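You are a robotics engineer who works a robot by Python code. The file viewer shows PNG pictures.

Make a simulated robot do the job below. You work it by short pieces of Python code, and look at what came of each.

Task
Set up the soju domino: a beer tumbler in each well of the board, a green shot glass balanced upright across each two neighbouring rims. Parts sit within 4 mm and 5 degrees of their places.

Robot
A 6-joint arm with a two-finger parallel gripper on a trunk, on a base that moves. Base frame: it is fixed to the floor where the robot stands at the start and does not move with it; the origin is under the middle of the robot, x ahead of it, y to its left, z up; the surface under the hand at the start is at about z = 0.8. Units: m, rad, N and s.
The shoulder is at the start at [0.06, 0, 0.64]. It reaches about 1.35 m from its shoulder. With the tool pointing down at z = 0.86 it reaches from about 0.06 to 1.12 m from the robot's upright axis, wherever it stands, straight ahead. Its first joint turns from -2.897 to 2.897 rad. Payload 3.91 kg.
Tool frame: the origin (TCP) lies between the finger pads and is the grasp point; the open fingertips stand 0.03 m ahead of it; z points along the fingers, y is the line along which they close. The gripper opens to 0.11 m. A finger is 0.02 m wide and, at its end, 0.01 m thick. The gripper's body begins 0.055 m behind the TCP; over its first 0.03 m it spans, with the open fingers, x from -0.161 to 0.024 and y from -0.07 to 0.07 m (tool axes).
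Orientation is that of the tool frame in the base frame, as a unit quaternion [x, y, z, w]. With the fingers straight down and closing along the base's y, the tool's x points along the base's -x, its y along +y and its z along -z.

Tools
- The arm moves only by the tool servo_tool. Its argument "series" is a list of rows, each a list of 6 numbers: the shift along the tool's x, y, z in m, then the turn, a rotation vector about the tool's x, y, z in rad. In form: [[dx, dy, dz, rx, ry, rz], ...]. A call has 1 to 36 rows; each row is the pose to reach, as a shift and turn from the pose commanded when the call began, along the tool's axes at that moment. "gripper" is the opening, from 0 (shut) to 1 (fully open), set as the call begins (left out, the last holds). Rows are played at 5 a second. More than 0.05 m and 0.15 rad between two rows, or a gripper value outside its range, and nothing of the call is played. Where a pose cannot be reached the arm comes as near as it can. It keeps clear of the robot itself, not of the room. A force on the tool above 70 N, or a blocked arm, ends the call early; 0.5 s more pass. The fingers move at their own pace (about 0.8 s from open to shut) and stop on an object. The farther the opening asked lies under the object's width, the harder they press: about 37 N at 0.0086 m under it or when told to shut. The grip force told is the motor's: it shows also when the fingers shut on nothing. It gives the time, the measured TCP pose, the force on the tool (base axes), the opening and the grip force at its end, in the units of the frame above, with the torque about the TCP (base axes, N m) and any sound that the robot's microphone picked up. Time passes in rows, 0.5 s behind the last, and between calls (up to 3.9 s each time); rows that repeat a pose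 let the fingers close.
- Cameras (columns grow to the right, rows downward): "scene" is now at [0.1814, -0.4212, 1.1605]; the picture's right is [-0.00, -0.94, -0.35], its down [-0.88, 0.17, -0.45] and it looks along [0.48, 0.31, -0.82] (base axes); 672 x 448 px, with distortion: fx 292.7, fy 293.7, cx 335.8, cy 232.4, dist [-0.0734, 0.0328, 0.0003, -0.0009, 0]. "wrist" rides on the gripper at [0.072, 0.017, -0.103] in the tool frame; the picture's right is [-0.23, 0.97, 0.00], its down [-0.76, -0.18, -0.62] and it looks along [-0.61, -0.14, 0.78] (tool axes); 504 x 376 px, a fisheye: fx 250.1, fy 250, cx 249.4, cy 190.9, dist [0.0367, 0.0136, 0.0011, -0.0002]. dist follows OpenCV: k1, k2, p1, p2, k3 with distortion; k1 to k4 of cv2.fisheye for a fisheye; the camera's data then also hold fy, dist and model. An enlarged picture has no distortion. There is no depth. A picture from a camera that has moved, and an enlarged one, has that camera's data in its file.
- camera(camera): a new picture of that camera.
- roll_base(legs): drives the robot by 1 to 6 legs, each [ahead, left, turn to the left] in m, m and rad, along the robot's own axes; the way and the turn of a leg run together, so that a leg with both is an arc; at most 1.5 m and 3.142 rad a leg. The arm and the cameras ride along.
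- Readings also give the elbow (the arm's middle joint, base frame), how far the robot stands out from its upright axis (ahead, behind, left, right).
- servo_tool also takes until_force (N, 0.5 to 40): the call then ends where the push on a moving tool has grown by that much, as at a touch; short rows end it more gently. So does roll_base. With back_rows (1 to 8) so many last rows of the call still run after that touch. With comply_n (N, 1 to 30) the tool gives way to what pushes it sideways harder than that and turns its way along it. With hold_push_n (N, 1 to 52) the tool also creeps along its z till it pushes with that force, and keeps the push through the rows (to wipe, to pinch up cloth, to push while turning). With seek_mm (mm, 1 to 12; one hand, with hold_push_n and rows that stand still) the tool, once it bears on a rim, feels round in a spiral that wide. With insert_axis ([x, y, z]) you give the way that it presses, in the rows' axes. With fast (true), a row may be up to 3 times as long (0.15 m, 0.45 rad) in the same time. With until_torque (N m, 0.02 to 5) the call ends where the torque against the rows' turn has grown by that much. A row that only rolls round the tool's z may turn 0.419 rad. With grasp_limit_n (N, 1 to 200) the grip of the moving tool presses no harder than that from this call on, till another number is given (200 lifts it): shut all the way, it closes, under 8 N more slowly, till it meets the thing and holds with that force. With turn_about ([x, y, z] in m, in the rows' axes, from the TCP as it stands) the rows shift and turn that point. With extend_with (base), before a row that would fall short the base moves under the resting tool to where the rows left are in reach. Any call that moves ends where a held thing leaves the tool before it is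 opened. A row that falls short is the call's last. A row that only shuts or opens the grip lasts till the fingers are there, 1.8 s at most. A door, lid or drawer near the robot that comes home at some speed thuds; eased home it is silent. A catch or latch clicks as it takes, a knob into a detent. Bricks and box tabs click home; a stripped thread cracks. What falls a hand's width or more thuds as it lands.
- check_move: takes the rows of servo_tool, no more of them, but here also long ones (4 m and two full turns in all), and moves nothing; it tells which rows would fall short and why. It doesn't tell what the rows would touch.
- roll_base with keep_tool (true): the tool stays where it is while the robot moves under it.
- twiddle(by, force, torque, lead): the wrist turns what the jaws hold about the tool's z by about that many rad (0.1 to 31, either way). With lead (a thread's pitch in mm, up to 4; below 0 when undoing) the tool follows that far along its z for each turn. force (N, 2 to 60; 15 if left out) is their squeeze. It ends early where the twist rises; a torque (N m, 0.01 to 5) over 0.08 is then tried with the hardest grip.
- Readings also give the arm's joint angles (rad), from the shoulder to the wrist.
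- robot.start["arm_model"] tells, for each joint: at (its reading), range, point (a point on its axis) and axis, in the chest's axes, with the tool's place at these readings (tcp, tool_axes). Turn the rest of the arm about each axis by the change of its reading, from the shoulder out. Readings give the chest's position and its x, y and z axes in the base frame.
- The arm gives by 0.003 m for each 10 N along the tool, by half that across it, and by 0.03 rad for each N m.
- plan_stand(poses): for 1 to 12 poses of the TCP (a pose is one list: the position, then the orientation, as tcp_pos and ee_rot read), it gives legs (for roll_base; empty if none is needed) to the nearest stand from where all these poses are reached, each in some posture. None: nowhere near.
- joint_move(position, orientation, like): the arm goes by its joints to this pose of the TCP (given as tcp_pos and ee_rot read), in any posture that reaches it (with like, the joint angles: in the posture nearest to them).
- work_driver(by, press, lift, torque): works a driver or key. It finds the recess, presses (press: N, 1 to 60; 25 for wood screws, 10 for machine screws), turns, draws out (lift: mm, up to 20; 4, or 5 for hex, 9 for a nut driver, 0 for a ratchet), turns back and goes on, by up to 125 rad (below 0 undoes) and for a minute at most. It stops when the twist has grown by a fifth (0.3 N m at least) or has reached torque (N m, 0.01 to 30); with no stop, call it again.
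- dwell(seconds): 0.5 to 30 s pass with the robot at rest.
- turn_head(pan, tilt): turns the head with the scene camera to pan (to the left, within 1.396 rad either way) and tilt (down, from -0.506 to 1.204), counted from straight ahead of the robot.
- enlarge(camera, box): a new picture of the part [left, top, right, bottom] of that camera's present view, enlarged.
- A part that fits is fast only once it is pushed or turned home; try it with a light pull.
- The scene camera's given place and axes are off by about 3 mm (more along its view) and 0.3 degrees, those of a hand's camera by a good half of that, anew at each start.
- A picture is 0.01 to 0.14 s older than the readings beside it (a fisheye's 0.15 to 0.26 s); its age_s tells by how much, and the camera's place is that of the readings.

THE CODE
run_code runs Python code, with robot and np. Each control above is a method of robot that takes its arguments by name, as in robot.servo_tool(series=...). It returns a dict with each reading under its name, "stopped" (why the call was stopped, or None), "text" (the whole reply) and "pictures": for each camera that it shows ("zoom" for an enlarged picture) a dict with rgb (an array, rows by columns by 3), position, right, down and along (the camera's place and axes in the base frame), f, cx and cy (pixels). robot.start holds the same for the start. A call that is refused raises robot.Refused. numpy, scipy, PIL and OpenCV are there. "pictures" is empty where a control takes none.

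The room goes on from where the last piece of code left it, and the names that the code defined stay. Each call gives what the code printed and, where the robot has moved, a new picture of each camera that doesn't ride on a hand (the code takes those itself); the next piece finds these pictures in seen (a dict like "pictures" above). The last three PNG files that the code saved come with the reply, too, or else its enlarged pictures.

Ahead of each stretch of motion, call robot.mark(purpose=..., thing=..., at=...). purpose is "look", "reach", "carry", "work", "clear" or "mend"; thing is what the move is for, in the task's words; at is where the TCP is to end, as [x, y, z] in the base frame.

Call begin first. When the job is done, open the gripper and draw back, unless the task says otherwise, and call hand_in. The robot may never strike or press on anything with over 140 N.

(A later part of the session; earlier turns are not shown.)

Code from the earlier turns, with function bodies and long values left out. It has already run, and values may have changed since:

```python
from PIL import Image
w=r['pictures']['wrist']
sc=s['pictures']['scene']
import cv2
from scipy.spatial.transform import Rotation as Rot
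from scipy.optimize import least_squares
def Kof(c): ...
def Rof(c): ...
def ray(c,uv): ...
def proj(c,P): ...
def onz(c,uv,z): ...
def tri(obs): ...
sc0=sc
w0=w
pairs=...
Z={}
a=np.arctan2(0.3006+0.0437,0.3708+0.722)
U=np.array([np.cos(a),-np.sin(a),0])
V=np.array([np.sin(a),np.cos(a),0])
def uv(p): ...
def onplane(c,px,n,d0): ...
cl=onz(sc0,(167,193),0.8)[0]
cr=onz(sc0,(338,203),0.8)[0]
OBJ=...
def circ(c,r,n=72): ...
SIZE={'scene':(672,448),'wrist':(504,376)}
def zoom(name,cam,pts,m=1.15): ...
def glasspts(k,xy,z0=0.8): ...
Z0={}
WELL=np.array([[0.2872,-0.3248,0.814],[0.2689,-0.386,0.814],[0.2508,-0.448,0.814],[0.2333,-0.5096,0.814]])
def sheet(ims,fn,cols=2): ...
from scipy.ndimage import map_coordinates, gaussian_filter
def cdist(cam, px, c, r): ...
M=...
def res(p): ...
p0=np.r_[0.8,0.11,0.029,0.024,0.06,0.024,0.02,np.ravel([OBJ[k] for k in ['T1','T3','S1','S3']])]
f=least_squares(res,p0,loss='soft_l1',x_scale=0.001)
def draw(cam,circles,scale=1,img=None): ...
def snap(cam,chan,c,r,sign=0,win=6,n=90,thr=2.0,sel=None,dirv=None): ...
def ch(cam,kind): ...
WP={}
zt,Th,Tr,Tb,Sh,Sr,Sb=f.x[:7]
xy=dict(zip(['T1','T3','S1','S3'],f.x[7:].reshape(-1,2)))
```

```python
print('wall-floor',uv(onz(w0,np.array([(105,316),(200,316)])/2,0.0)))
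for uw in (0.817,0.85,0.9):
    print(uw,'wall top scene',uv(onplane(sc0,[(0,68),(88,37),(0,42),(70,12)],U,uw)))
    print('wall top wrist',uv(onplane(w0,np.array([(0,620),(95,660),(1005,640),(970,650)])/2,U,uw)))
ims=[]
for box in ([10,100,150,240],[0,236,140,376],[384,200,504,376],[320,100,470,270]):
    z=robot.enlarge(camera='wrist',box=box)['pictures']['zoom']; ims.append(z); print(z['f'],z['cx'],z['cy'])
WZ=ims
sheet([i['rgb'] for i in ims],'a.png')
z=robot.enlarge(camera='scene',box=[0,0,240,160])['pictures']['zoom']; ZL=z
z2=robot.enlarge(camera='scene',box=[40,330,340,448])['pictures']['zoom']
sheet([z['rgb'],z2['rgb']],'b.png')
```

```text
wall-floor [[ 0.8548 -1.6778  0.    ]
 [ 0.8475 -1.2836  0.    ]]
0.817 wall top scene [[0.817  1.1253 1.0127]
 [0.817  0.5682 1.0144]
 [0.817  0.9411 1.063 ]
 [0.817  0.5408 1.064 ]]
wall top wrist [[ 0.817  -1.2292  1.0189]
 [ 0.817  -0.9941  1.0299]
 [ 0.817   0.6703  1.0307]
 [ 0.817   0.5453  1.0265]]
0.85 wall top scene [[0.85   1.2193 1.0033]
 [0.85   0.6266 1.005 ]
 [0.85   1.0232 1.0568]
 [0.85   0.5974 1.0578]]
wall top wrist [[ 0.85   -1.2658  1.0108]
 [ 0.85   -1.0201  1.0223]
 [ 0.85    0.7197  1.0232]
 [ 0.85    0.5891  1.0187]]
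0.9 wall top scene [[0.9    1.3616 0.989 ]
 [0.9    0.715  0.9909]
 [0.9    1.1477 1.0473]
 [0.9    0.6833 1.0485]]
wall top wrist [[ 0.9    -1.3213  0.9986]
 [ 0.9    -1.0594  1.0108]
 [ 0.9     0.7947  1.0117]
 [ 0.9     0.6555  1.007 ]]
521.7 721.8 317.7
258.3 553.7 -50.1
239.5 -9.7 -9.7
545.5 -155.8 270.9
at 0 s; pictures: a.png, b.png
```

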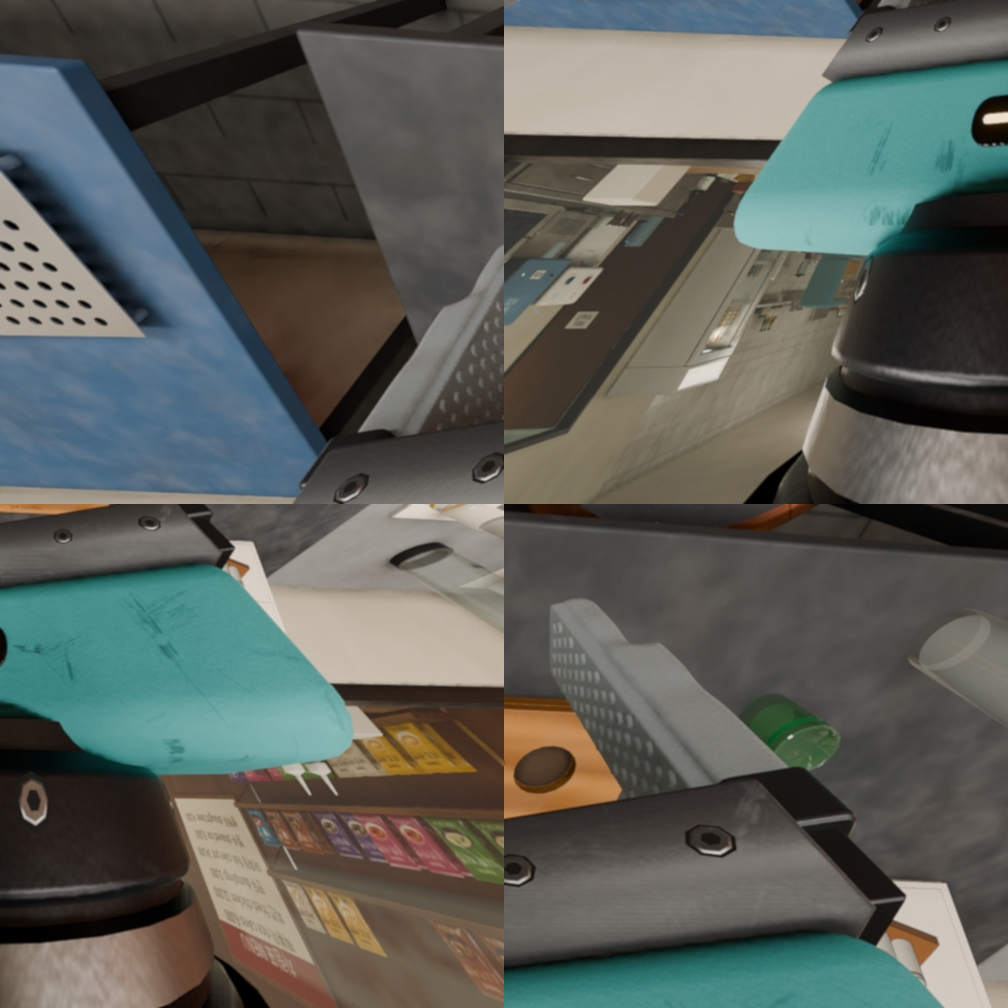

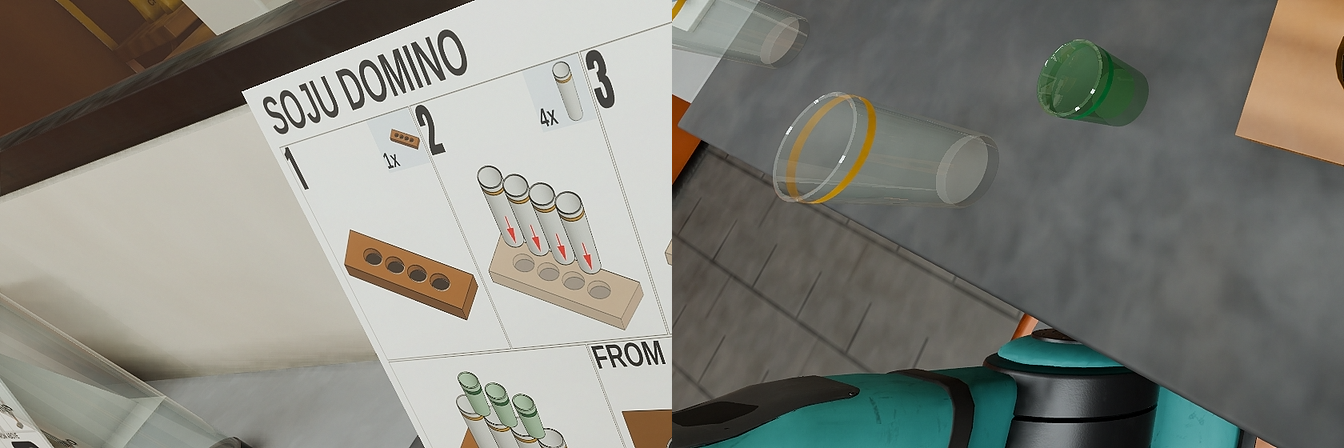

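```python
print('wall-floor',uv(onz(WZ[0],[(195,230),(375,240)],0.0)),uv(onz(WZ[0],[(205,246),(380,258)],0.0)))
AM=robot.start['arm_model']; CH=np.array(robot.start['chest position'])
def fk(q):
    R=np.eye(3); t=np.zeros(3); pts=[]
    for i in range(7):
        p=np.array(AM['point'][i]); ax=np.array(AM['axis'][i]); pts.append(R@p+t+CH)
        if i==2: continue
        Ri=Rot.from_rotvec(ax/np.linalg.norm(ax)*(q[i]-AM['at'][i])).as_matrix()
        t=t+R@(p-Ri@p); R=R@Ri
    return R@np.array(AM['tcp'])+t+CH, R@np.array(AM['tool_axes']).T, np.array(pts)
def ik(p,R,q0):
    idx=[0,1,3,4,5,6]
    def rs(x):
        q=np.zeros(7);q[idx]=x; a,b,_=fk(q); return np.r_[a-p,0.3*Rot.from_matrix(b@R.T).as_rotvec()]
    s=least_squares(rs,np.array(q0)[idx],method='lm'); q=np.zeros(7);q[idx]=s.x; return q,np.abs(s.fun).max()
q0=np.array(robot.start['joint angles']); _,_,pts=fk(q0)
def raydist(cam,px,a,b):
    d=ray(cam,px)[0]; e=(b-a)/np.linalg.norm(b-a); o=cam['position']
    t,s_=np.linalg.lstsq(np.c_[d,-e],a-o,rcond=None)[0]; return round(s_,3),round(np.linalg.norm(o+t*d-a-s_*e),3)
print('upper arm scene',[raydist(sc0,p,pts[1],pts[3]) for p in [(186,422),(178,431),(150,432),(110,434),(80,439)]])
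print('upper arm wrist',[raydist(w0,np.array(p)/2,pts[1],pts[3]) for p in [(800,12),(800,137),(860,28),(860,148),(920,48),(920,155),(960,60),(960,175),(1000,66),(1000,186)]])
def Rdown(psi_deg,tilt_deg=0):
    # psi: heading of tool -x; tilt: fingers swing toward that heading
    return Rot.from_euler('z',psi_deg,degrees=True).as_matrix()@Rot.from_euler('y',-tilt_deg,degrees=True).as_matrix()@np.diag([-1.,1,-1])
def P(u,v,z): return u*U+v*V+[0,0,z]
ST={'r':robot.start}
def pose():
    r=ST['r']; return np.array(r['tcp_pos']),Rot.from_quat(r['ee_rot']).as_matrix()
from scipy.spatial.transform import Slerp
from scipy.ndimage import gaussian_filter1d
def plan(wps,v=0.2,w=0.65,acc=0.35,blend=0.03,start=None):
    # wps: list of (pos,R); rounded corners, eased ends; poses at 5 Hz
    p0,R0=start if start is not None else pose()
    ps=np.array([p0]+[x[0] for x in wps]); Rs=Rot.from_matrix([R0]+[x[1] for x in wps])
    L=np.maximum(np.linalg.norm(np.diff(ps,axis=0),axis=1),(Rs[:-1].inv()*Rs[1:]).magnitude()*v/w)+1e-6
    S=np.r_[0,np.cumsum(L)]; n=max(int(S[-1]/0.001),20); s=np.linspace(0,S[-1],n)
    X=np.stack([np.interp(s,S,ps[:,i]) for i in range(3)],1); Q=Slerp(S,Rs)(np.clip(s,0,S[-1])).as_quat()
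    for i in range(1,n):
        if Q[i]@Q[i-1]<0: Q[i]*=-1
    Y=np.c_[X,Q]
    if len(wps)>1:
        Yp=np.r_[2*Y[0]-Y[:0:-1],Y,2*Y[-1]-Y[-2::-1]]
        Y=gaussian_filter1d(Yp,blend/2/(s[1]-s[0]),axis=0)[n-1:2*n-1]
    X=Y[:,:3];RR=Rot.from_quat(Y[:,3:])
    ds=np.maximum(np.linalg.norm(np.diff(X,axis=0),axis=1),(RR[:-1].inv()*RR[1:]).magnitude()*v/w)+1e-9
    s=np.r_[0,np.cumsum(ds)]; sm=(s[1:]+s[:-1])/2
    vv=np.minimum(v,np.sqrt(2*acc*np.minimum(sm,s[-1]-sm))); t=np.r_[0,np.cumsum(ds/vv)]
    N=int(np.ceil(t[-1]/0.2)); tt=np.linspace(0,t[-1],N+1)[1:]
    Xo=np.stack([np.interp(tt,t,X[:,i]) for i in range(3)],1); Ro=Slerp(t,RR)(np.clip(tt,0,t[-1])).as_matrix()
    return list(zip(Xo,Ro))
def rows(path,start=None):
    p0,R0=start if start is not None else pose()
    return [[float(x) for x in np.r_[R0.T@(p-p0),Rot.from_matrix(R0.T@R).as_rotvec()]] for p,R in path]
def show(r,goal=None):
    ST['r']=r; p,R=pose()
    print('t',r['time'],'stopped',r['stopped'],'tcp',p,'uv',uv(p)[0],'z-axis',R[:,2],'psi %.1f'%np.degrees(np.arctan2(-R[1,0],-R[0,0])),'F',r['wrist_force'],'T',r['torque'],'gap',r['finger_gap'],'grip',r['grip_force'])
    for k in r:
        if k not in robot.start: print('  ',k,r[k])
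    if goal is not None: print('   err mm',(p-goal[0])*1000,'rot',Rot.from_matrix(R@goal[1].T).as_rotvec())
def go(path,**kw):
    r=robot.servo_tool(series=rows(path),**kw); show(r,path[-1]); return r
path=plan([(np.array([0.455,-0.4305,1.01]),Rdown(-12))])
print(len(path),robot.check_move(series=rows(path))['text'])
```

```text
wall-floor [[ 0.8492 -1.7266  0.    ]
 [ 0.8453 -1.2735  0.    ]] [[ 0.8969 -1.7265  0.    ]
 [ 0.901  -1.2788  0.    ]]
upper arm scene [(np.float64(0.071), np.float64(0.068)), (np.float64(0.083), np.float64(0.056)), (np.float64(0.13), np.float64(0.058)), (np.float64(0.187), np.float64(0.061)), (np.float64(0.221), np.float64(0.059))]
upper arm wrist [(np.float64(-0.132), np.float64(0.09)), (np.float64(-0.098), np.float64(0.084)), (np.float64(-0.022), np.float64(0.074)), (np.float64(0.012), np.float64(0.071)), (np.float64(0.068), np.float64(0.06)), (np.float64(0.098), np.float64(0.054)), (np.float64(0.121), np.float64(0.055)), (np.float64(0.155), np.float64(0.058)), (np.float64(0.168), np.float64(0.057)), (np.float64(0.202), np.float64(0.052))]
14 every row is in reach
at 0 s; pictures: scene
```

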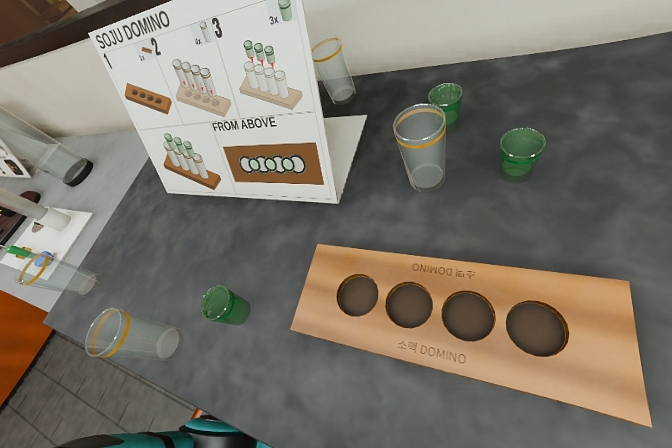

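```python
def seg(a,b,r,n=12): return np.c_[np.linspace(a,b,n),np.full(n,r)]
def handpts(gap):
    L=[]
    for x in (-0.024,0.024):
        for z in (-0.055,-0.085,-0.12): L.append(seg([x,-0.07,z],[x,0.07,z],0.0,8))
    body=np.concatenate(L); L=[]
    for s_ in (-1,1):
        for x in (-0.01,0.01):
            L.append(seg([x,s_*(gap/2+0.01),0.03],[x,s_*(gap/2+0.016),-0.055],0,6)); L.append(seg([x,s_*gap/2,0.03],[x,s_*gap/2,-0.055],0,6))
    return {'body':body,'fing':np.concatenate(L),'head':seg([-0.04,0,-0.115],[-0.115,0,-0.11],0.06,4),'cam':seg([0.072,0.017,-0.11],[0.08,0.017,-0.12],0.03,2),'wrist':seg([0,0,-0.13],[0,0,-0.205],0.055,4)}
def sdbox(p,c,h):
    d=np.abs(p-c)-h; return np.linalg.norm(np.maximum(d,0),axis=1)+np.minimum(d.max(1),0)
ROOM={'wall':0.845,'frame':0.825,'cardv':(-0.145,0.285),'cardb':(0.508,0.8),'cardt':(0.665,1.063),'edge':0.172}
def obst(p,skip=()):
    q=uv(p); o={}
    o['table']=sdbox(q,np.array([(ROOM['edge']+0.82)/2,-0.13,0.77]),np.array([(0.82-ROOM['edge'])/2,0.575,0.03]))
    o['wall']=np.minimum(ROOM['wall']-q[:,0],sdbox(q,np.array([ROOM['frame']+0.05,0,1.035]),np.array([0.05,3,0.03])))
    b=np.array(ROOM['cardb']);t=np.array(ROOM['cardt']);Ln=np.linalg.norm(t-b);e=(t-b)/Ln; d=q[:,[0,2]]-b
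    o['card']=sdbox(np.c_[d@e,d@[e[1],-e[0]],q[:,1]],np.array([Ln/2,0.002,np.mean(ROOM['cardv'])]),np.array([Ln/2,0.003,np.diff(ROOM['cardv'])[0]/2]))
    for k,c in POS.items():
        if k in skip: continue
        h,r=(0.111,0.0305) if k[0]=='T' else (0.056,0.0245)
        d=np.c_[np.hypot(p[:,0]-c[0],p[:,1]-c[1])-r,np.abs(p[:,2]-c[2]-h/2)-h/2]; o[k]=np.linalg.norm(np.maximum(d,0),axis=1)+np.minimum(d.max(1),0)
    return o
POS={k:np.r_[p,0.8] for k,p in OBJ.items()}
def clear(p,R,q,gap=0.11,skip=(),held=None,base=np.zeros(3)):
    q,e=ik(p-base,R,q); _,_,pts=fk(q); pts=pts+base
    parts={k:np.c_[v[:,:3]@R.T+p,v[:,3]] for k,v in handpts(gap).items()}
    if held is not None: parts['held']=np.c_[held@R.T+p,np.zeros(len(held))]
    parts['upper']=seg(pts[1],pts[3],0.06,40); parts['fore']=np.r_[seg(pts[3],pts[4],0.06,6),seg(pts[4],pts[5],0.05,25)]
    out={}
    for k,v in parts.items():
        for ko,d in obst(v[:,:3],skip).items(): out[k,ko]=float((d-v[:,3]).min())
    return q,e,out
def chk(path,gap=0.11,skip=(),held=None,q=None,n=6,base=np.zeros(3)):
    q=np.array(ST['r']['joint angles']) if q is None else q; best={}; Q=[]
    for i,(p,R) in enumerate(path):
        q,e,o=clear(p,R,q,gap,skip,held,base); Q.append(q)
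        if e>1e-3: print('ik miss',i,e)
        for k,d in o.items():
            if k not in best or d<best[k][0]: best[k]=(round(d,3),i)
    print(len(path),'rows',sorted(best.items(),key=lambda x:x[1][0])[:n]); print('  q end',q,'max dq',np.abs(np.diff(Q,axis=0)).max(0) if len(Q)>1 else '')
    return q
qq=chk(plan([(np.array([0.455,-0.4305,1.01]),Rdown(-12)),(np.array([0.455,-0.4305,0.895]),Rdown(-12))]),skip=['T1'])
best=[]
for psi in range(0,75,10):
    for tilt in range(20,80,10):
        q,e,o=clear(np.r_[OBJ['T2'],0.897],Rdown(psi,tilt),qq,0.085,skip=['T1','T2'])
        m=sorted(o.items(),key=lambda x:x[1])[:4]; best.append((m[0][1],psi,tilt,[(k,round(d,3)) for k,d in m],q))
for b in sorted(best,key=lambda x:-x[0])[:8]: print(b[1:])
```

```text
17 rows [(('fing', 'S1'), (0.027, 16)), (('upper', 'table'), (0.042, 16)), (('head', 'card'), (0.058, 13)), (('body', 'card'), (0.059, 16)), (('fing', 'card'), (0.06, 16)), (('fing', 'table'), (0.065, 16))]
  q end [ 0.8304  0.0092  0.      1.8902 -0.0001  1.2434 -0.6209] max dq [0.0831 0.0376 0.     0.0613 0.0003 0.0689 0.1015]
(40, 60, [(('head', 'card'), 0.011), (('upper', 'table'), 0.013), (('fore', 'card'), 0.017), (('wrist', 'card'), 0.022)], array([ 0.6907,  0.1802,  0.    ,  1.8792,  1.1627,  1.1891, -1.9293]))
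(50, 50, [(('upper', 'table'), 0.007), (('head', 'wall'), 0.008), (('fore', 'card'), 0.008), (('fing', 'wall'), 0.024)], array([ 0.6652,  0.2114,  0.    ,  1.781 ,  0.9255,  1.2815, -1.8819]))
(50, 60, [(('upper', 'table'), 0.005), (('head', 'wall'), 0.018), (('head', 'card'), 0.018), (('fore', 'card'), 0.022)], array([ 0.695 ,  0.2283,  0.    ,  1.8154,  1.097 ,  1.3392, -1.9855]))
(40, 50, [(('fore', 'card'), 0.003), (('wrist', 'card'), 0.009), (('head', 'wall'), 0.009), (('upper', 'table'), 0.014)], array([ 0.6602,  0.1683,  0.    ,  1.8372,  0.9681,  1.1412, -1.7913]))
(50, 70, [(('upper', 'table'), 0.001), (('head', 'card'), 0.01), (('fing', 'wall'), 0.023), (('head', 'wall'), 0.028)], array([ 0.7169,  0.2506,  0.    ,  1.8493,  1.2576,  1.4132, -2.0771]))
(40, 70, [(('head', 'card'), 0.0), (('upper', 'table'), 0.01), (('fing', 'wall'), 0.022), (('fore', 'card'), 0.025)], array([ 0.7134,  0.1994,  0.    ,  1.9189,  1.3434,  1.261 , -2.0533]))
(30, 60, [(('wrist', 'card'), -0.0), (('head', 'card'), 0.004), (('fore', 'card'), 0.006), (('upper', 'table'), 0.021)], array([ 0.6776,  0.1335,  0.    ,  1.9385,  1.2275,  1.0308, -1.8749]))
(60, 50, [(('upper', 'table'), -0.0), (('head', 'wall'), 0.006), (('fore', 'card'), 0.008), (('body', 'wall'), 0.017)], array([ 0.6631,  0.255 ,  0.    ,  1.7223,  0.8758,  1.4147, -1.9703]))
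at 0 s; pictures: none, as the robot has not moved
```

```python
robot.mark(purpose='reach',thing='beer tumbler',at=[0.455,-0.4305,0.895])
r=go(path,gripper=0.82)
def snapcams():
    return {'s':robot.camera(camera='scene')['pictures']['scene'],'w':robot.camera(camera='wrist')['pictures']['wrist']}
C1=snapcams()
for k,v in C1.items(): print(k,{a:b for a,b in v.items() if a in('position','right','down','along')})
def up(c,s=2): return cv2.resize(c['rgb'],None,fx=s,fy=s,interpolation=cv2.INTER_CUBIC)
Image.fromarray(up(C1['s'])).save('a.png');Image.fromarray(up(C1['w'])).save('b.png')
print(r['text'])
```

```text
t 4.0 stopped None tcp [ 0.4558 -0.4274  1.0128] uv [ 0.5632 -0.2707  1.0128] z-axis [-0.0002 -0.002  -1.    ] psi -11.8 F [-0.4, -0.2, 0.3] T [0.0, 0.01, 0.01] gap 0.09 grip 0.0
   joints allow a turn about the tool's z of [3.491, -2.269]
   err mm [0.8 3.1 2.8] rot [-0.002   0.0002  0.0031]
s {'position': array([ 0.6077, -0.4359,  1.0786]), 'right': array([-0.1938, -0.9181, -0.3458]), 'down': array([-0.8247,  0.3433, -0.4494]), 'along': array([ 0.5313,  0.1981, -0.8237])}
w {'position': array([ 0.3887, -0.3976,  1.1152]), 'right': array([ 0.4224,  0.9064, -0.0014]), 'down': array([ 0.7096, -0.3299,  0.6226]), 'along': array([ 0.5639, -0.264 , -0.7825])}
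time: 4.0
tcp_pos: [0.4558, -0.4274, 1.0128]
ee_rot: [0.103, 0.995, -0.001, 0.0]
wrist_force: [-0.4, -0.2, 0.3]
torque: [0.0, 0.01, 0.01]
finger_gap: 0.09
grip_force: 0.0
joint angles: [0.826, -0.026, 0.0, 1.709, -0.002, 1.456, -0.616]
elbow: [0.081, -0.0239, 1.2352]
joints allow a turn about the tool's z of: [3.491, -2.269]
robot x, y, heading: [0.0011, -0.0015, 0.001]
stands out: [0.626, 0.305, 0.305, 0.489]
chest position: [0.0618, -0.0004, 0.639]
chest axes: [[1.0, 0.0, -0.0022], [0.0, 1.0, 0.0014], [0.0022, -0.0014, 1.0]]
head pan, tilt: [0.354, -0.499]
at 4 s; pictures: scene, a.png, b.png
```

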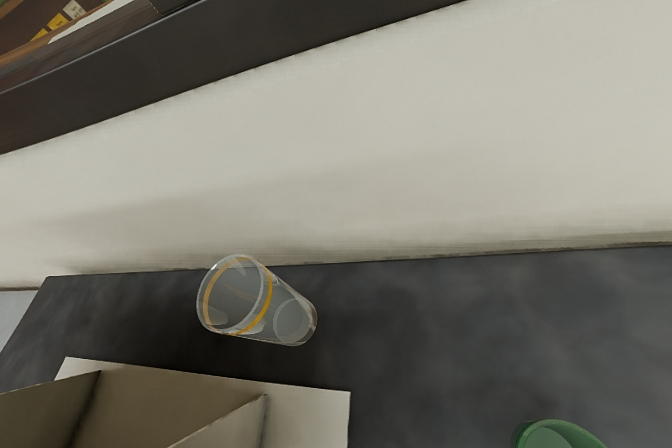

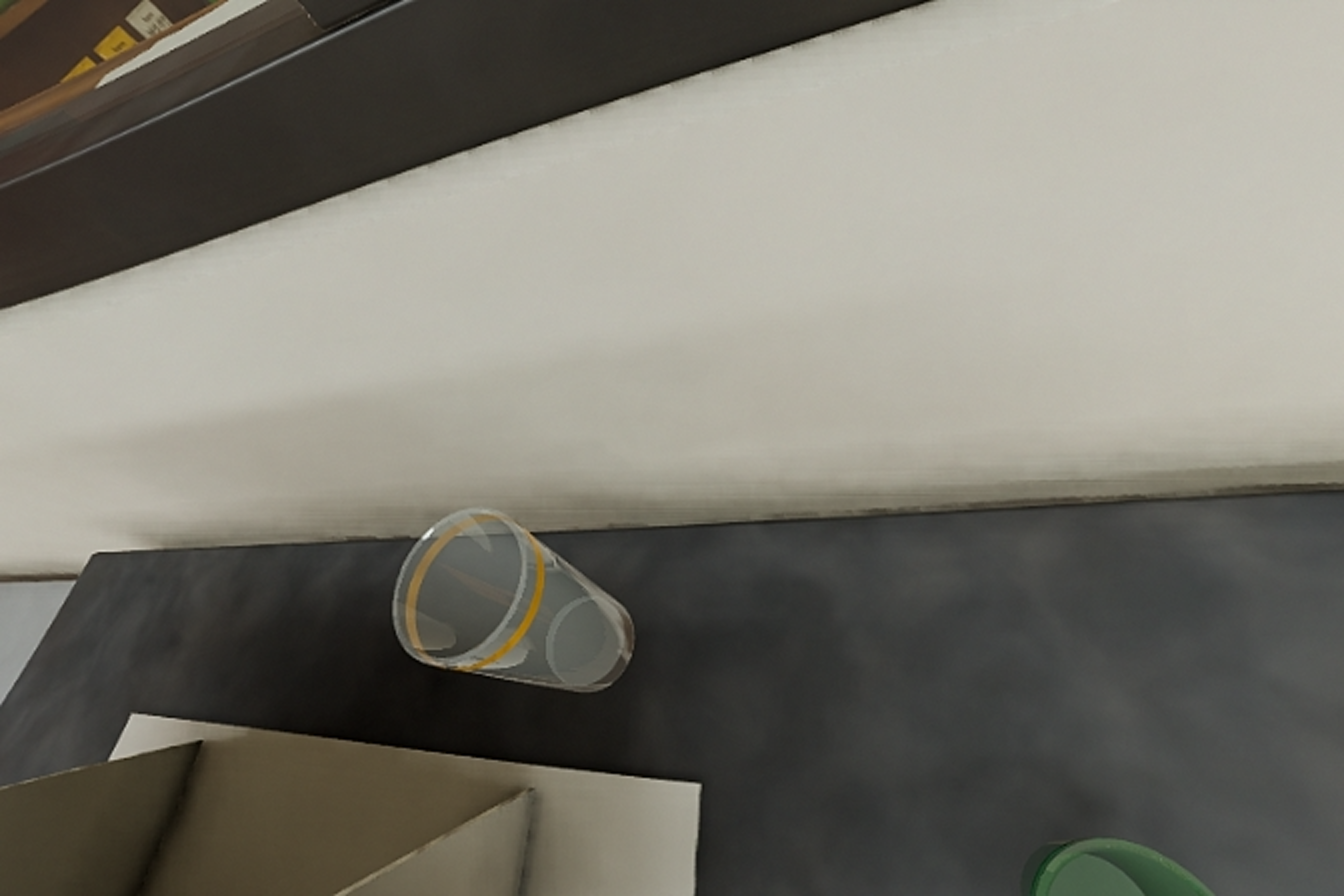

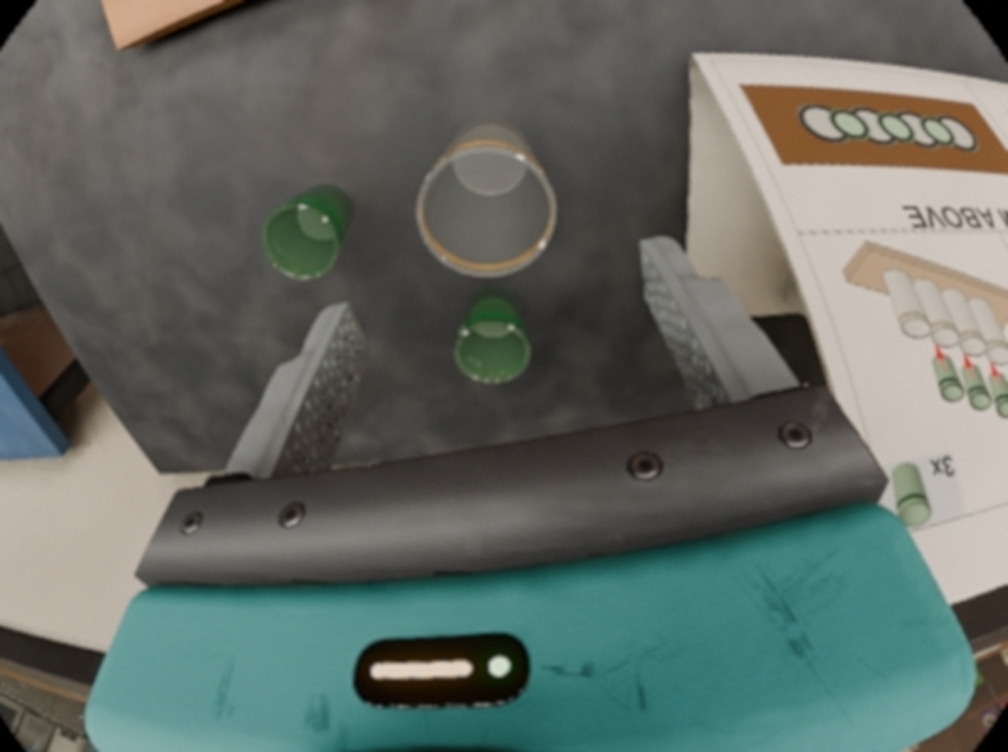

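```python
C1b=snapcams(); print(C1b['s']['position'],C1b['w']['position'])
Z1={('s','T2'):zoom('scene',C1b['s'],glasspts('T2',OBJ['T2']),1.05)}
for k in ['T1','S1','S2']: Z1['w',k]=zoom('wrist',C1b['w'],glasspts(k,OBJ[k]),1.05)
def model(k,c):
    c=np.array(c)
    return [(c,0.0245),(c+[0,0,0.11],0.03)] if k[0]=='T' else [(c,0.0195),(c+[0,0,0.055],0.024)]
sheet([Z1[k]['rgb'] for k in Z1],'a.png')
sheet([draw(Z1[k],model(k[1],POS[k[1]])) for k in Z1],'b.png')
print('plate corner',[ (uv(x[0]),x[1]) for x in [tri([(sc0,(367,115)),(C1b['s'],(350,391)),(C1b['w'],(0,0))][:2])]])
print('plate',uv(onz(C1b['s'],[(65.5,357),(350,391)],0.803)))
print('table far',uv(onz(C1b['s'],[(47,276),(350,263),(670,245)],0.8)))
print('card bottom',uv(onz(C1b['w'],np.array([(692,54),(990,75)])/2,0.8)))
for uw in (0.817,0.83,0.85,0.87,0.9):
    print(uw,uv(onplane(C1b['s'],[(0,154),(200,88),(465,0)],U,uw))[:,2],uv(onplane(C1b['s'],[(0,93),(205,0)],U,uw))[:,2],'| start',uv(onplane(ZL,[(0,194),(246,103)],U,uw))[:,2],uv(onplane(ZL,[(0,152),(300,30)],U,uw))[:,2])
```

```text
[ 0.6077 -0.4359  1.0786] [ 0.3887 -0.3976  1.1152]
plate corner [(array([[ 0.7009, -0.1444,  0.7989]]), [0.00019060941753853977, 0.00019060941753845694])]
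plate [[ 0.6975  0.2782  0.803 ]
 [ 0.701  -0.1455  0.803 ]]
table far [[ 0.8227  0.4495  0.8   ]
 [ 0.8233 -0.1353  0.8   ]
 [ 0.8252 -0.4018  0.8   ]]
card bottom [[ 0.5061 -0.1488  0.8   ]
 [ 0.4999  0.0998  0.8   ]]
0.817 [1.0261 1.0248 1.0254] [1.0519 1.0512] | start [1.0151 1.0128] [1.0482 1.042 ]
0.83 [1.0197 1.0182 1.0188] [1.0486 1.0479] | start [1.0115 1.0091] [1.0454 1.039 ]
0.85 [1.0099 1.0081 1.0088] [1.0436 1.0427] | start [1.0059 1.0033] [1.0411 1.0345]
0.87 [1.     0.998  0.9988] [1.0386 1.0376] | start [1.0003 0.9976] [1.0367 1.0299]
0.9 [0.9852 0.9828 0.9838] [1.031  1.0298] | start [0.9918 0.9891] [1.0302 1.023 ]
at 4 s; pictures: a.png, b.png
```

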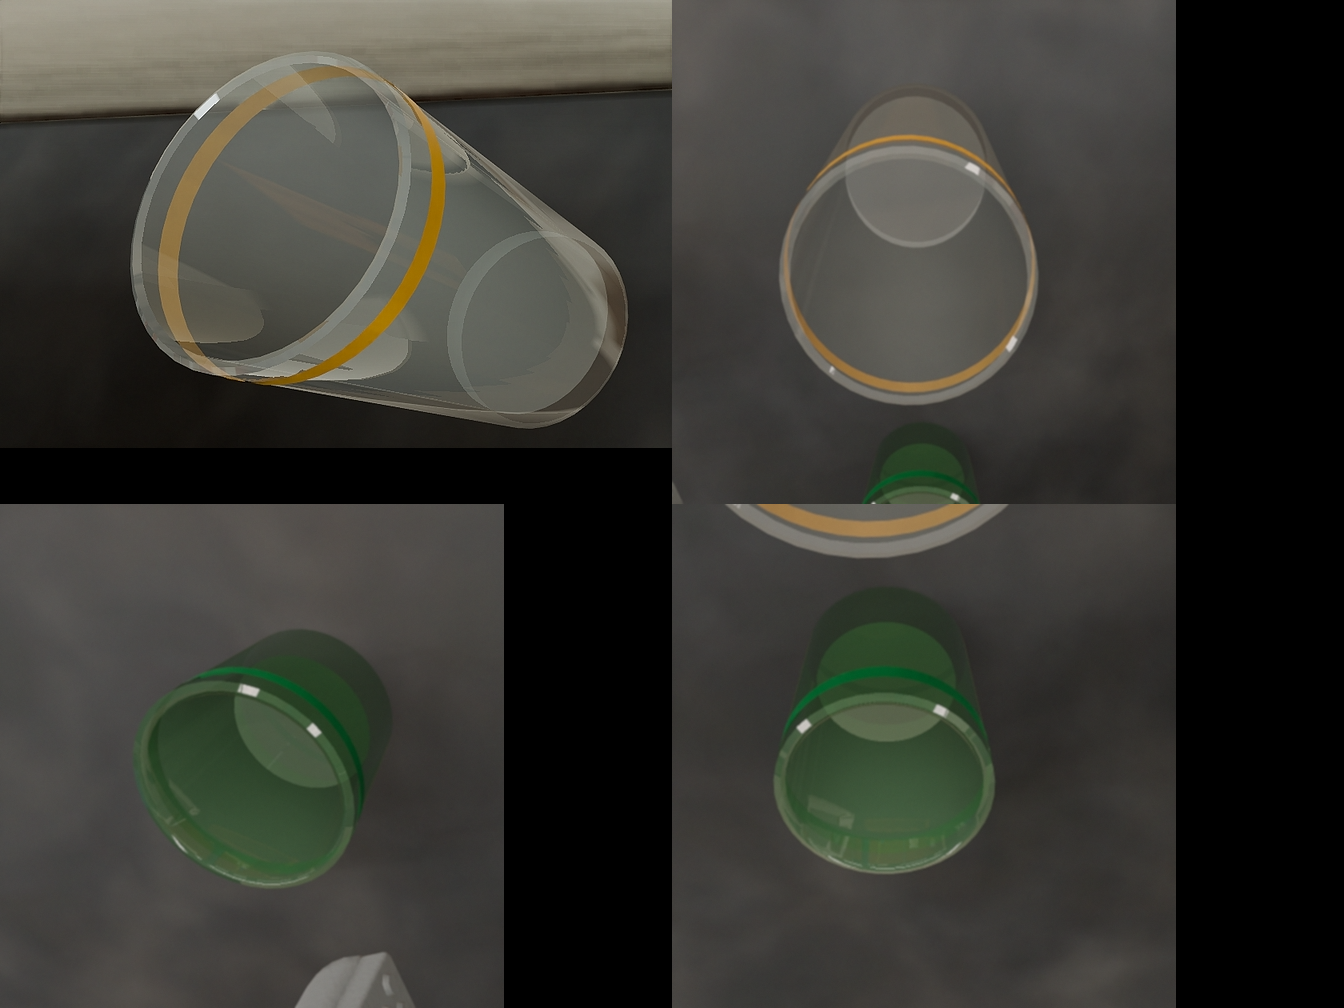

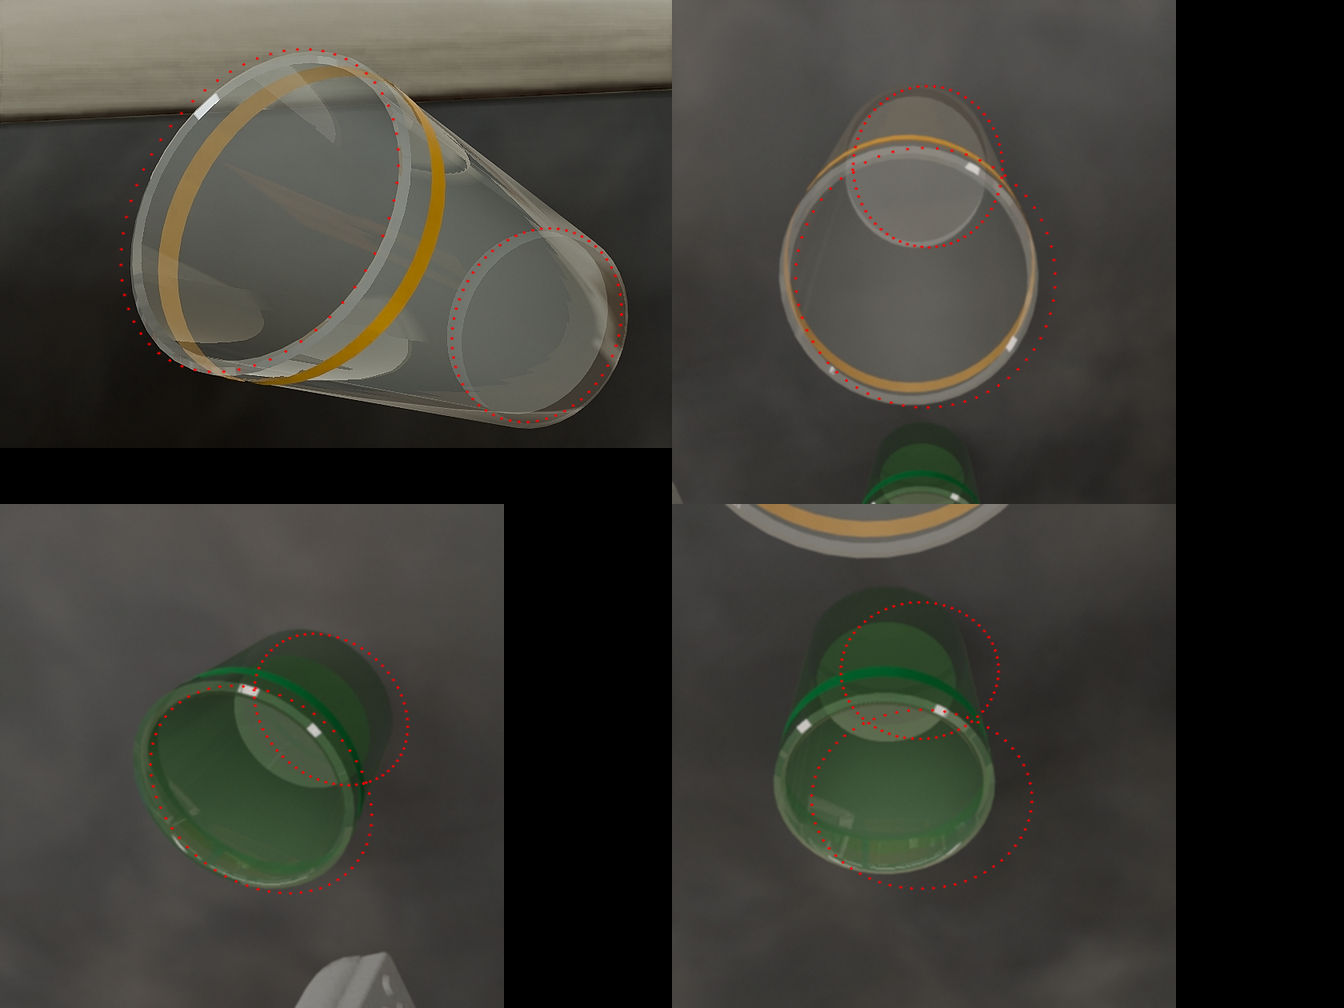

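```python
OBS=[]  # (view, cam letter, cam dict, object, feature, px)
for (c,k,f_),px in M.items(): OBS.append([0,c,Z0[c,k],k,f_,np.array(px,float)])
def add(view,c,cam,k,f_,px,off=(0,0)): OBS.append([view,c,cam,k,f_,np.array(px,float)-off])
add(1,'s',Z1['s','T2'],'T2','rim',[(131,265),(140,210),(165,150),(205,100),(260,62),(310,51),(365,66),(400,110),(411,170),(395,245),(350,312),(290,358),(225,375),(170,358),(140,315)])
add(1,'s',Z1['s','T2'],'T2','base',[(605,255),(622,285),(627,320),(615,370),(585,408),(535,428)])
add(1,'w',Z1['w','T1'],'T1','rim',[(779,275),(795,213),(845,161),(908,145),(972,161),(1022,213),(1038,275),(1021,340),(973,388),(908,405),(843,387),(796,340)],(672,0))
add(1,'w',Z1['w','T1'],'T1','base',[(857,113),(885,92),(915,85),(950,93),(975,113)],(672,0))
add(1,'w',Z1['w','S1'],'S1','rim',[(133,760),(148,712),(185,685),(225,679),(280,695),(330,740),(356,800),(345,850),(310,880),(270,888),(210,871),(160,828)],(0,504))
add(1,'w',Z1['w','S1'],'S1','base',[(270,635),(300,629),(340,639),(375,668),(391,710)],(0,504))
add(1,'w',Z1['w','S2'],'S2','rim',[(774,783),(788,738),(830,703),(885,692),(940,704),(982,740),(995,785),(980,830),(938,863),(885,874),(830,862),(788,828)],(672,504))
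add(1,'w',Z1['w','S2'],'S2','base',[(822,618),(850,594),(888,586),(925,594),(953,618)],(672,504))
add(0,'s',Z0['s','S2'],'S2','rim',[(922,203),(932,172),(965,142),(1005,124),(1045,119),(1090,126),(1117,146),(1123,170),(1112,203),(1075,235),(1030,251),(990,253)],(672,0))
add(0,'s',Z0['s','S2'],'S2','base',[(1030,398),(1060,390),(1085,374),(1099,352)],(672,0))
add(0,'s',Z0['s','T2'],'T2','rim',[(930,135),(955,110),(990,92),(1025,83),(1052,89),(1062,106),(1052,135),(1020,165),(975,186),(940,191)],(672,0))
add(0,'s',Z0['s','T2'],'T2','base',[(1030,413),(1055,424),(1090,418),(1120,397),(1134,370)],(672,0))
add(0,'s',Z0['s','T4'],'T4','rim',[(747,720),(756,680),(790,622),(835,580),(875,562),(897,575),(898,605),(880,650),(858,685),(815,727),(775,746),(753,740)],(672,448))
add(0,'s',Z0['s','T4'],'T4','base',[(1248,700),(1256,722),(1245,763),(1215,803),(1175,825)],(672,448))
for (c,k),px in WP.items():
    if (c,k)==('s','W1'):
        cam=Z0[c,k]; px=snap(cam,ch(cam,'l'),[0.2887,-0.3213,0.814],0.0274,sign=1,win=3)
    add(0,c,Z0[c,k],k,'top',px[::6])
PAR={'zt':0.8,'zb':0.815,'Th':0.11,'Tr':0.03,'Tb':0.0245,'Sh':0.055,'Sr':0.024,'Sb':0.0195,'Wr':0.0272,'pitch':0.0645,'ba':np.radians(73.6),'B':np.array([0.262,-0.416]),'ms':np.zeros(6),'mw':np.zeros(6)}
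for k in OBJ: PAR[k]=np.array(OBJ[k])
def corr(cam,c,par=None,view=None):
    par=PAR if par is None else par
    m=par['m'+c]; R=Rof(cam); o=dict(cam); pos=cam['position']+R@m[:3]; R=R@Rot.from_rotvec(m[3:]).as_matrix()
    if view is not None and f'v{view}' in par:
        e=par[f'v{view}']; pos=pos+e[:3]; R=Rot.from_rotvec(e[3:]).as_matrix()@R
    o.update(position=pos,right=R[:,0],down=R[:,1],along=R[:,2]); return o
def well(i,par=None):
    par=PAR if par is None else par
    return np.r_[par['B']+(2.5-i)*par['pitch']*np.array([np.cos(par['ba']),np.sin(par['ba'])]),par['zb']]
def feat(k,f_,par):
    if k[0]=='W':
        c=well(int(k[1]),par)
        if f_=='floor': c[2]=par['zf']
        return c,par['Wr']
    t=k[0]; z0=par['zt'] if not k.endswith('p') else par['zf']+(0 if t=='T' else par['Th'])
    return (np.r_[par[k],z0+par[t+'h']],par[t+'r']) if f_=='rim' else (np.r_[par[k],z0],par[t+'b'])
EXTRA=[]
def bundle(verbose=True):
    for o in OBS: PAR.setdefault(f'v{o[0]}',np.zeros(6))
    keys=list(PAR); sz=[np.size(PAR[k]) for k in keys]
    def un(x):
        d={};i=0
        for k,n in zip(keys,sz): d[k]=x[i] if n==1 else x[i:i+n]; i+=n
        return d
    def rs(x,parts=False):
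        par=un(x); o=[]
        for view,c,cam,k,f_,px in OBS: o.append(cdist(corr(cam,c,par,view),px,*feat(k,f_,par))/1.2)
        if parts: return o
        for e in EXTRA: o.append(e(par))
        o.append(par['ms']/[.003,.003,.005,.005,.005,.005]); o.append(par['mw']/[.0017,.0017,.003,.003,.003,.003])
        for k in keys:
            if k[0]=='v': o.append(par[k]/[.0004,.0004,.0004,.0012,.0012,.0012])
        return np.concatenate(o)
    s=least_squares(rs,np.concatenate([np.ravel(PAR[k]) for k in keys]),x_scale=0.001,loss='soft_l1',f_scale=2,max_nfev=12)
    PAR.update(un(s.x)); sd=un(np.sqrt(np.diag(np.linalg.pinv(s.jac.T@s.jac))))
    if verbose:
        for k in keys: print(k,np.round(PAR[k],4),'+-',np.round(np.array(sd[k])*1000,1))
        print([(o[0],o[1],o[3],o[4],round(float(np.sqrt((e**2).mean())),1)) for o,e in zip(OBS,rs(s.x,True))])
import time;t0=time.time();bundle();print(time.time()-t0)
p,R=pose(); FZ=[]
for s_ in (-1,1):
    tip=np.array([[x,s_*y,z] for x in(-.01,.01) for y in (0.045,0.055) for z in (0.03,0.0)])@R.T+p
    z=zoom('wrist',C1b['w'],tip,1.3); FZ.append(z); 
ims=[]
for z,s_ in zip(FZ,(-1,1)):
    tip=np.array([[x,s_*y,zz] for x in(-.01,.01) for y in (0.045,0.055) for zz in (0.03,0.0)])@R.T+p
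    im=z['rgb'].copy()
    for cam,col in ((z,(255,0,0)),(corr(z,'w'),(0,255,0))):
        for q in proj(cam,tip): cv2.circle(im,tuple(int(round(x)) for x in q),2,col,-1)
    ims.append(im)
sheet(ims,'a.png')
```

```text
zt 0.7965 +- 2.5
zb 0.8181 +- 2.6
Th 0.1105 +- 0.5
Tr 0.0305 +- 0.1
Tb 0.0249 +- 0.2
Sh 0.0551 +- 0.3
Sr 0.0243 +- 0.1
Sb 0.0196 +- 0.2
Wr 0.0271 +- 0.1
pitch 0.064 +- 0.3
ba 1.2837 +- 1.9
B [ 0.2609 -0.4133] +- [2.1 2. ]
ms [ 0.0003 -0.      0.0008  0.002  -0.0005  0.0002] +- [2.  1.6 2.5 1.4 1.6 1.7]
mw [ 0.0031  0.0003 -0.0012  0.0004  0.0022  0.0006] +- [2.1 1.5 2.5 1.5 1.6 1.6]
T1 [ 0.4561 -0.4298] +- [2.3 2. ]
T2 [ 0.7049 -0.3037] +- [2.8 2.3]
T3 [ 0.2451 -0.0039] +- [2.4 2.8]
T4 [0.3727 0.2744] +- [2.9 3.7]
S1 [ 0.4381 -0.5439] +- [2.2 2. ]
S2 [ 0.5591 -0.4759] +- [2.4 2. ]
S3 [ 0.2868 -0.1288] +- [2.3 2.5]
v0 [-0.0008  0.0004  0.0006  0.0018 -0.001  -0.0002] +- [0.7 0.5 0.5 1.2 1.1 1. ]
v1 [ 0.0015  0.0005 -0.0005  0.0003 -0.0009  0.0004] +- [1.2 0.5 0.4 1.  1.1 1.1]
[(0, 's', 'T1', 'rim', 1.8), (0, 's', 'T1', 'base', 2.0), (0, 's', 'T3', 'rim', 2.5), (0, 's', 'T3', 'base', 1.2), (0, 'w', 'T3', 'rim', 1.7), (0, 's', 'S1', 'rim', 0.7), (0, 's', 'S1', 'base', 0.5), (0, 's', 'S3', 'rim', 0.8), (0, 's', 'S3', 'base', 0.9), (0, 'w', 'S3', 'rim', 2.4), (1, 's', 'T2', 'rim', 1.0), (1, 's', 'T2', 'base', 2.1), (1, 'w', 'T1', 'rim', 0.8), (1, 'w', 'T1', 'base', 1.3), (1, 'w', 'S1', 'rim', 0.8), (1, 'w', 'S1', 'base', 0.6), (1, 'w', 'S2', 'rim', 0.6), (1, 'w', 'S2', 'base', 1.2), (0, 's', 'S2', 'rim', 1.1), (0, 's', 'S2', 'base', 1.0), (0, 's', 'T2', 'rim', 1.1), (0, 's', 'T2', 'base', 0.9), (0, 's', 'T4', 'rim', 2.5), (0, 's', 'T4', 'base', 3.9), (0, 's', 'W1', 'top', 0.6), (0, 'w', 'W1', 'top', 0.5), (0, 's', 'W2', 'top', 0.6), (0, 'w', 'W2', 'top', 0.5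), (0, 's', 'W3', 'top', 0.6), (0, 'w', 'W3', 'top', 0.4), (0, 's', 'W4', 'top', 0.6), (0, 'w', 'W4', 'top', 0.7)]
4.467192649841309
at 4 s; pictures: a.png
```

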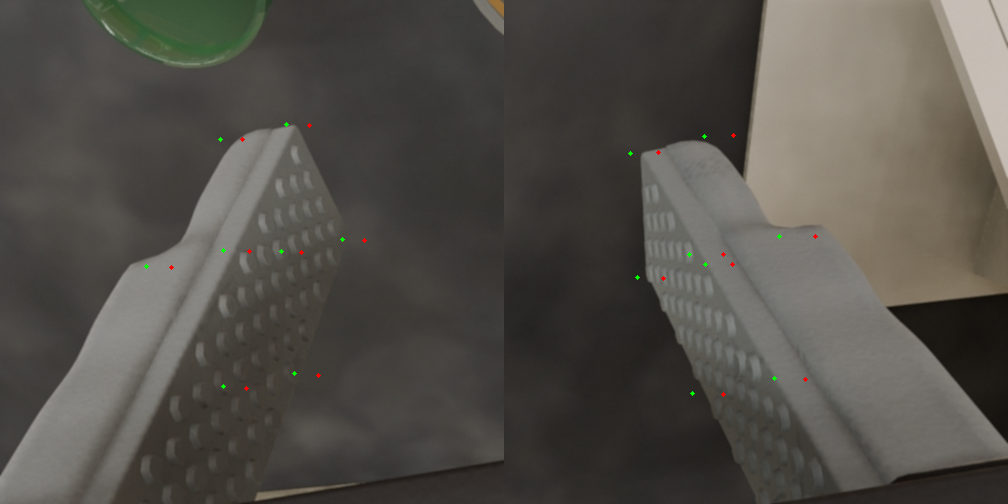

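```python
p1,R1=pose()
def fingc(par):
    o=[]
    for z,s_,px in ((FZ[0],-1,(296,125)),(FZ[1],1,(641-504,153))):
        o.append((proj(corr(z,'w',par),R1@np.array([0.01,s_*0.045,0.03])+p1)[0]-px)/[2.5,4])
    return np.concatenate(o)
EXTRA.append(fingc); bundle(False)
for k in ('zt','zb','ms','mw','T1','v0','v1'): print(k,PAR[k])
def loc(k,view):
    e=PAR[f'v{view}']; return PAR[k]-e[:2]
tg=np.r_[loc('T1',1),0.892]; print(tg)
path=plan([(tg,Rdown(-12))],v=0.12,acc=0.2); chk(path,0.09,skip=['T1'])
r=go(path)
C2=snapcams()
Z2=zoom('wrist',C2['w'],glasspts('T1',PAR['T1'],0.785),1.05)
sheet([up(C2['w']),draw(corr(Z2,'w'),[feat('T1',f_,PAR) for f_ in('rim','base')],1.5)],'a.png')
```

```text
zt 0.7990875491240046
zb 0.8240561336669634
ms [ 0.0003  0.0027 -0.0014  0.0039  0.0027 -0.004 ]
mw [ 0.0019 -0.0005 -0.001  -0.0044  0.0013 -0.0021]
T1 [ 0.4535 -0.4318]
v0 [ 0.      0.0001  0.0002 -0.001  -0.0007  0.0011]
v1 [-0.     -0.0001 -0.0002  0.0003 -0.0003 -0.0006]
[ 0.4535 -0.4317  0.892 ]
8 rows [(('fing', 'S1'), (0.034, 7)), (('upper', 'table'), (0.042, 7)), (('head', 'card'), (0.057, 3)), (('body', 'card'), (0.06, 7)), (('fing', 'table'), (0.062, 7)), (('fing', 'card'), (0.071, 7))]
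  q end [ 0.8336  0.0102  0.      1.8948 -0.0001  1.2379 -0.6241] max dq [0.0016 0.0072 0.     0.037  0.0003 0.042  0.001 ]
t 6.1 stopped None tcp [ 0.4523 -0.433   0.8906] uv [ 0.5615 -0.2771  0.8906] z-axis [-0.0022 -0.0018 -1.    ] psi -11.8 F [-0.6, -1.1, -0.2] T [0.0, 0.02, 0.0] gap 0.09 grip 0.1
   joints allow a turn about the tool's z of [3.491, -2.269]
   err mm [-1.2174 -1.3346 -1.4   ] rot [-0.0018  0.0022  0.0031]
at 6 s; pictures: scene
```

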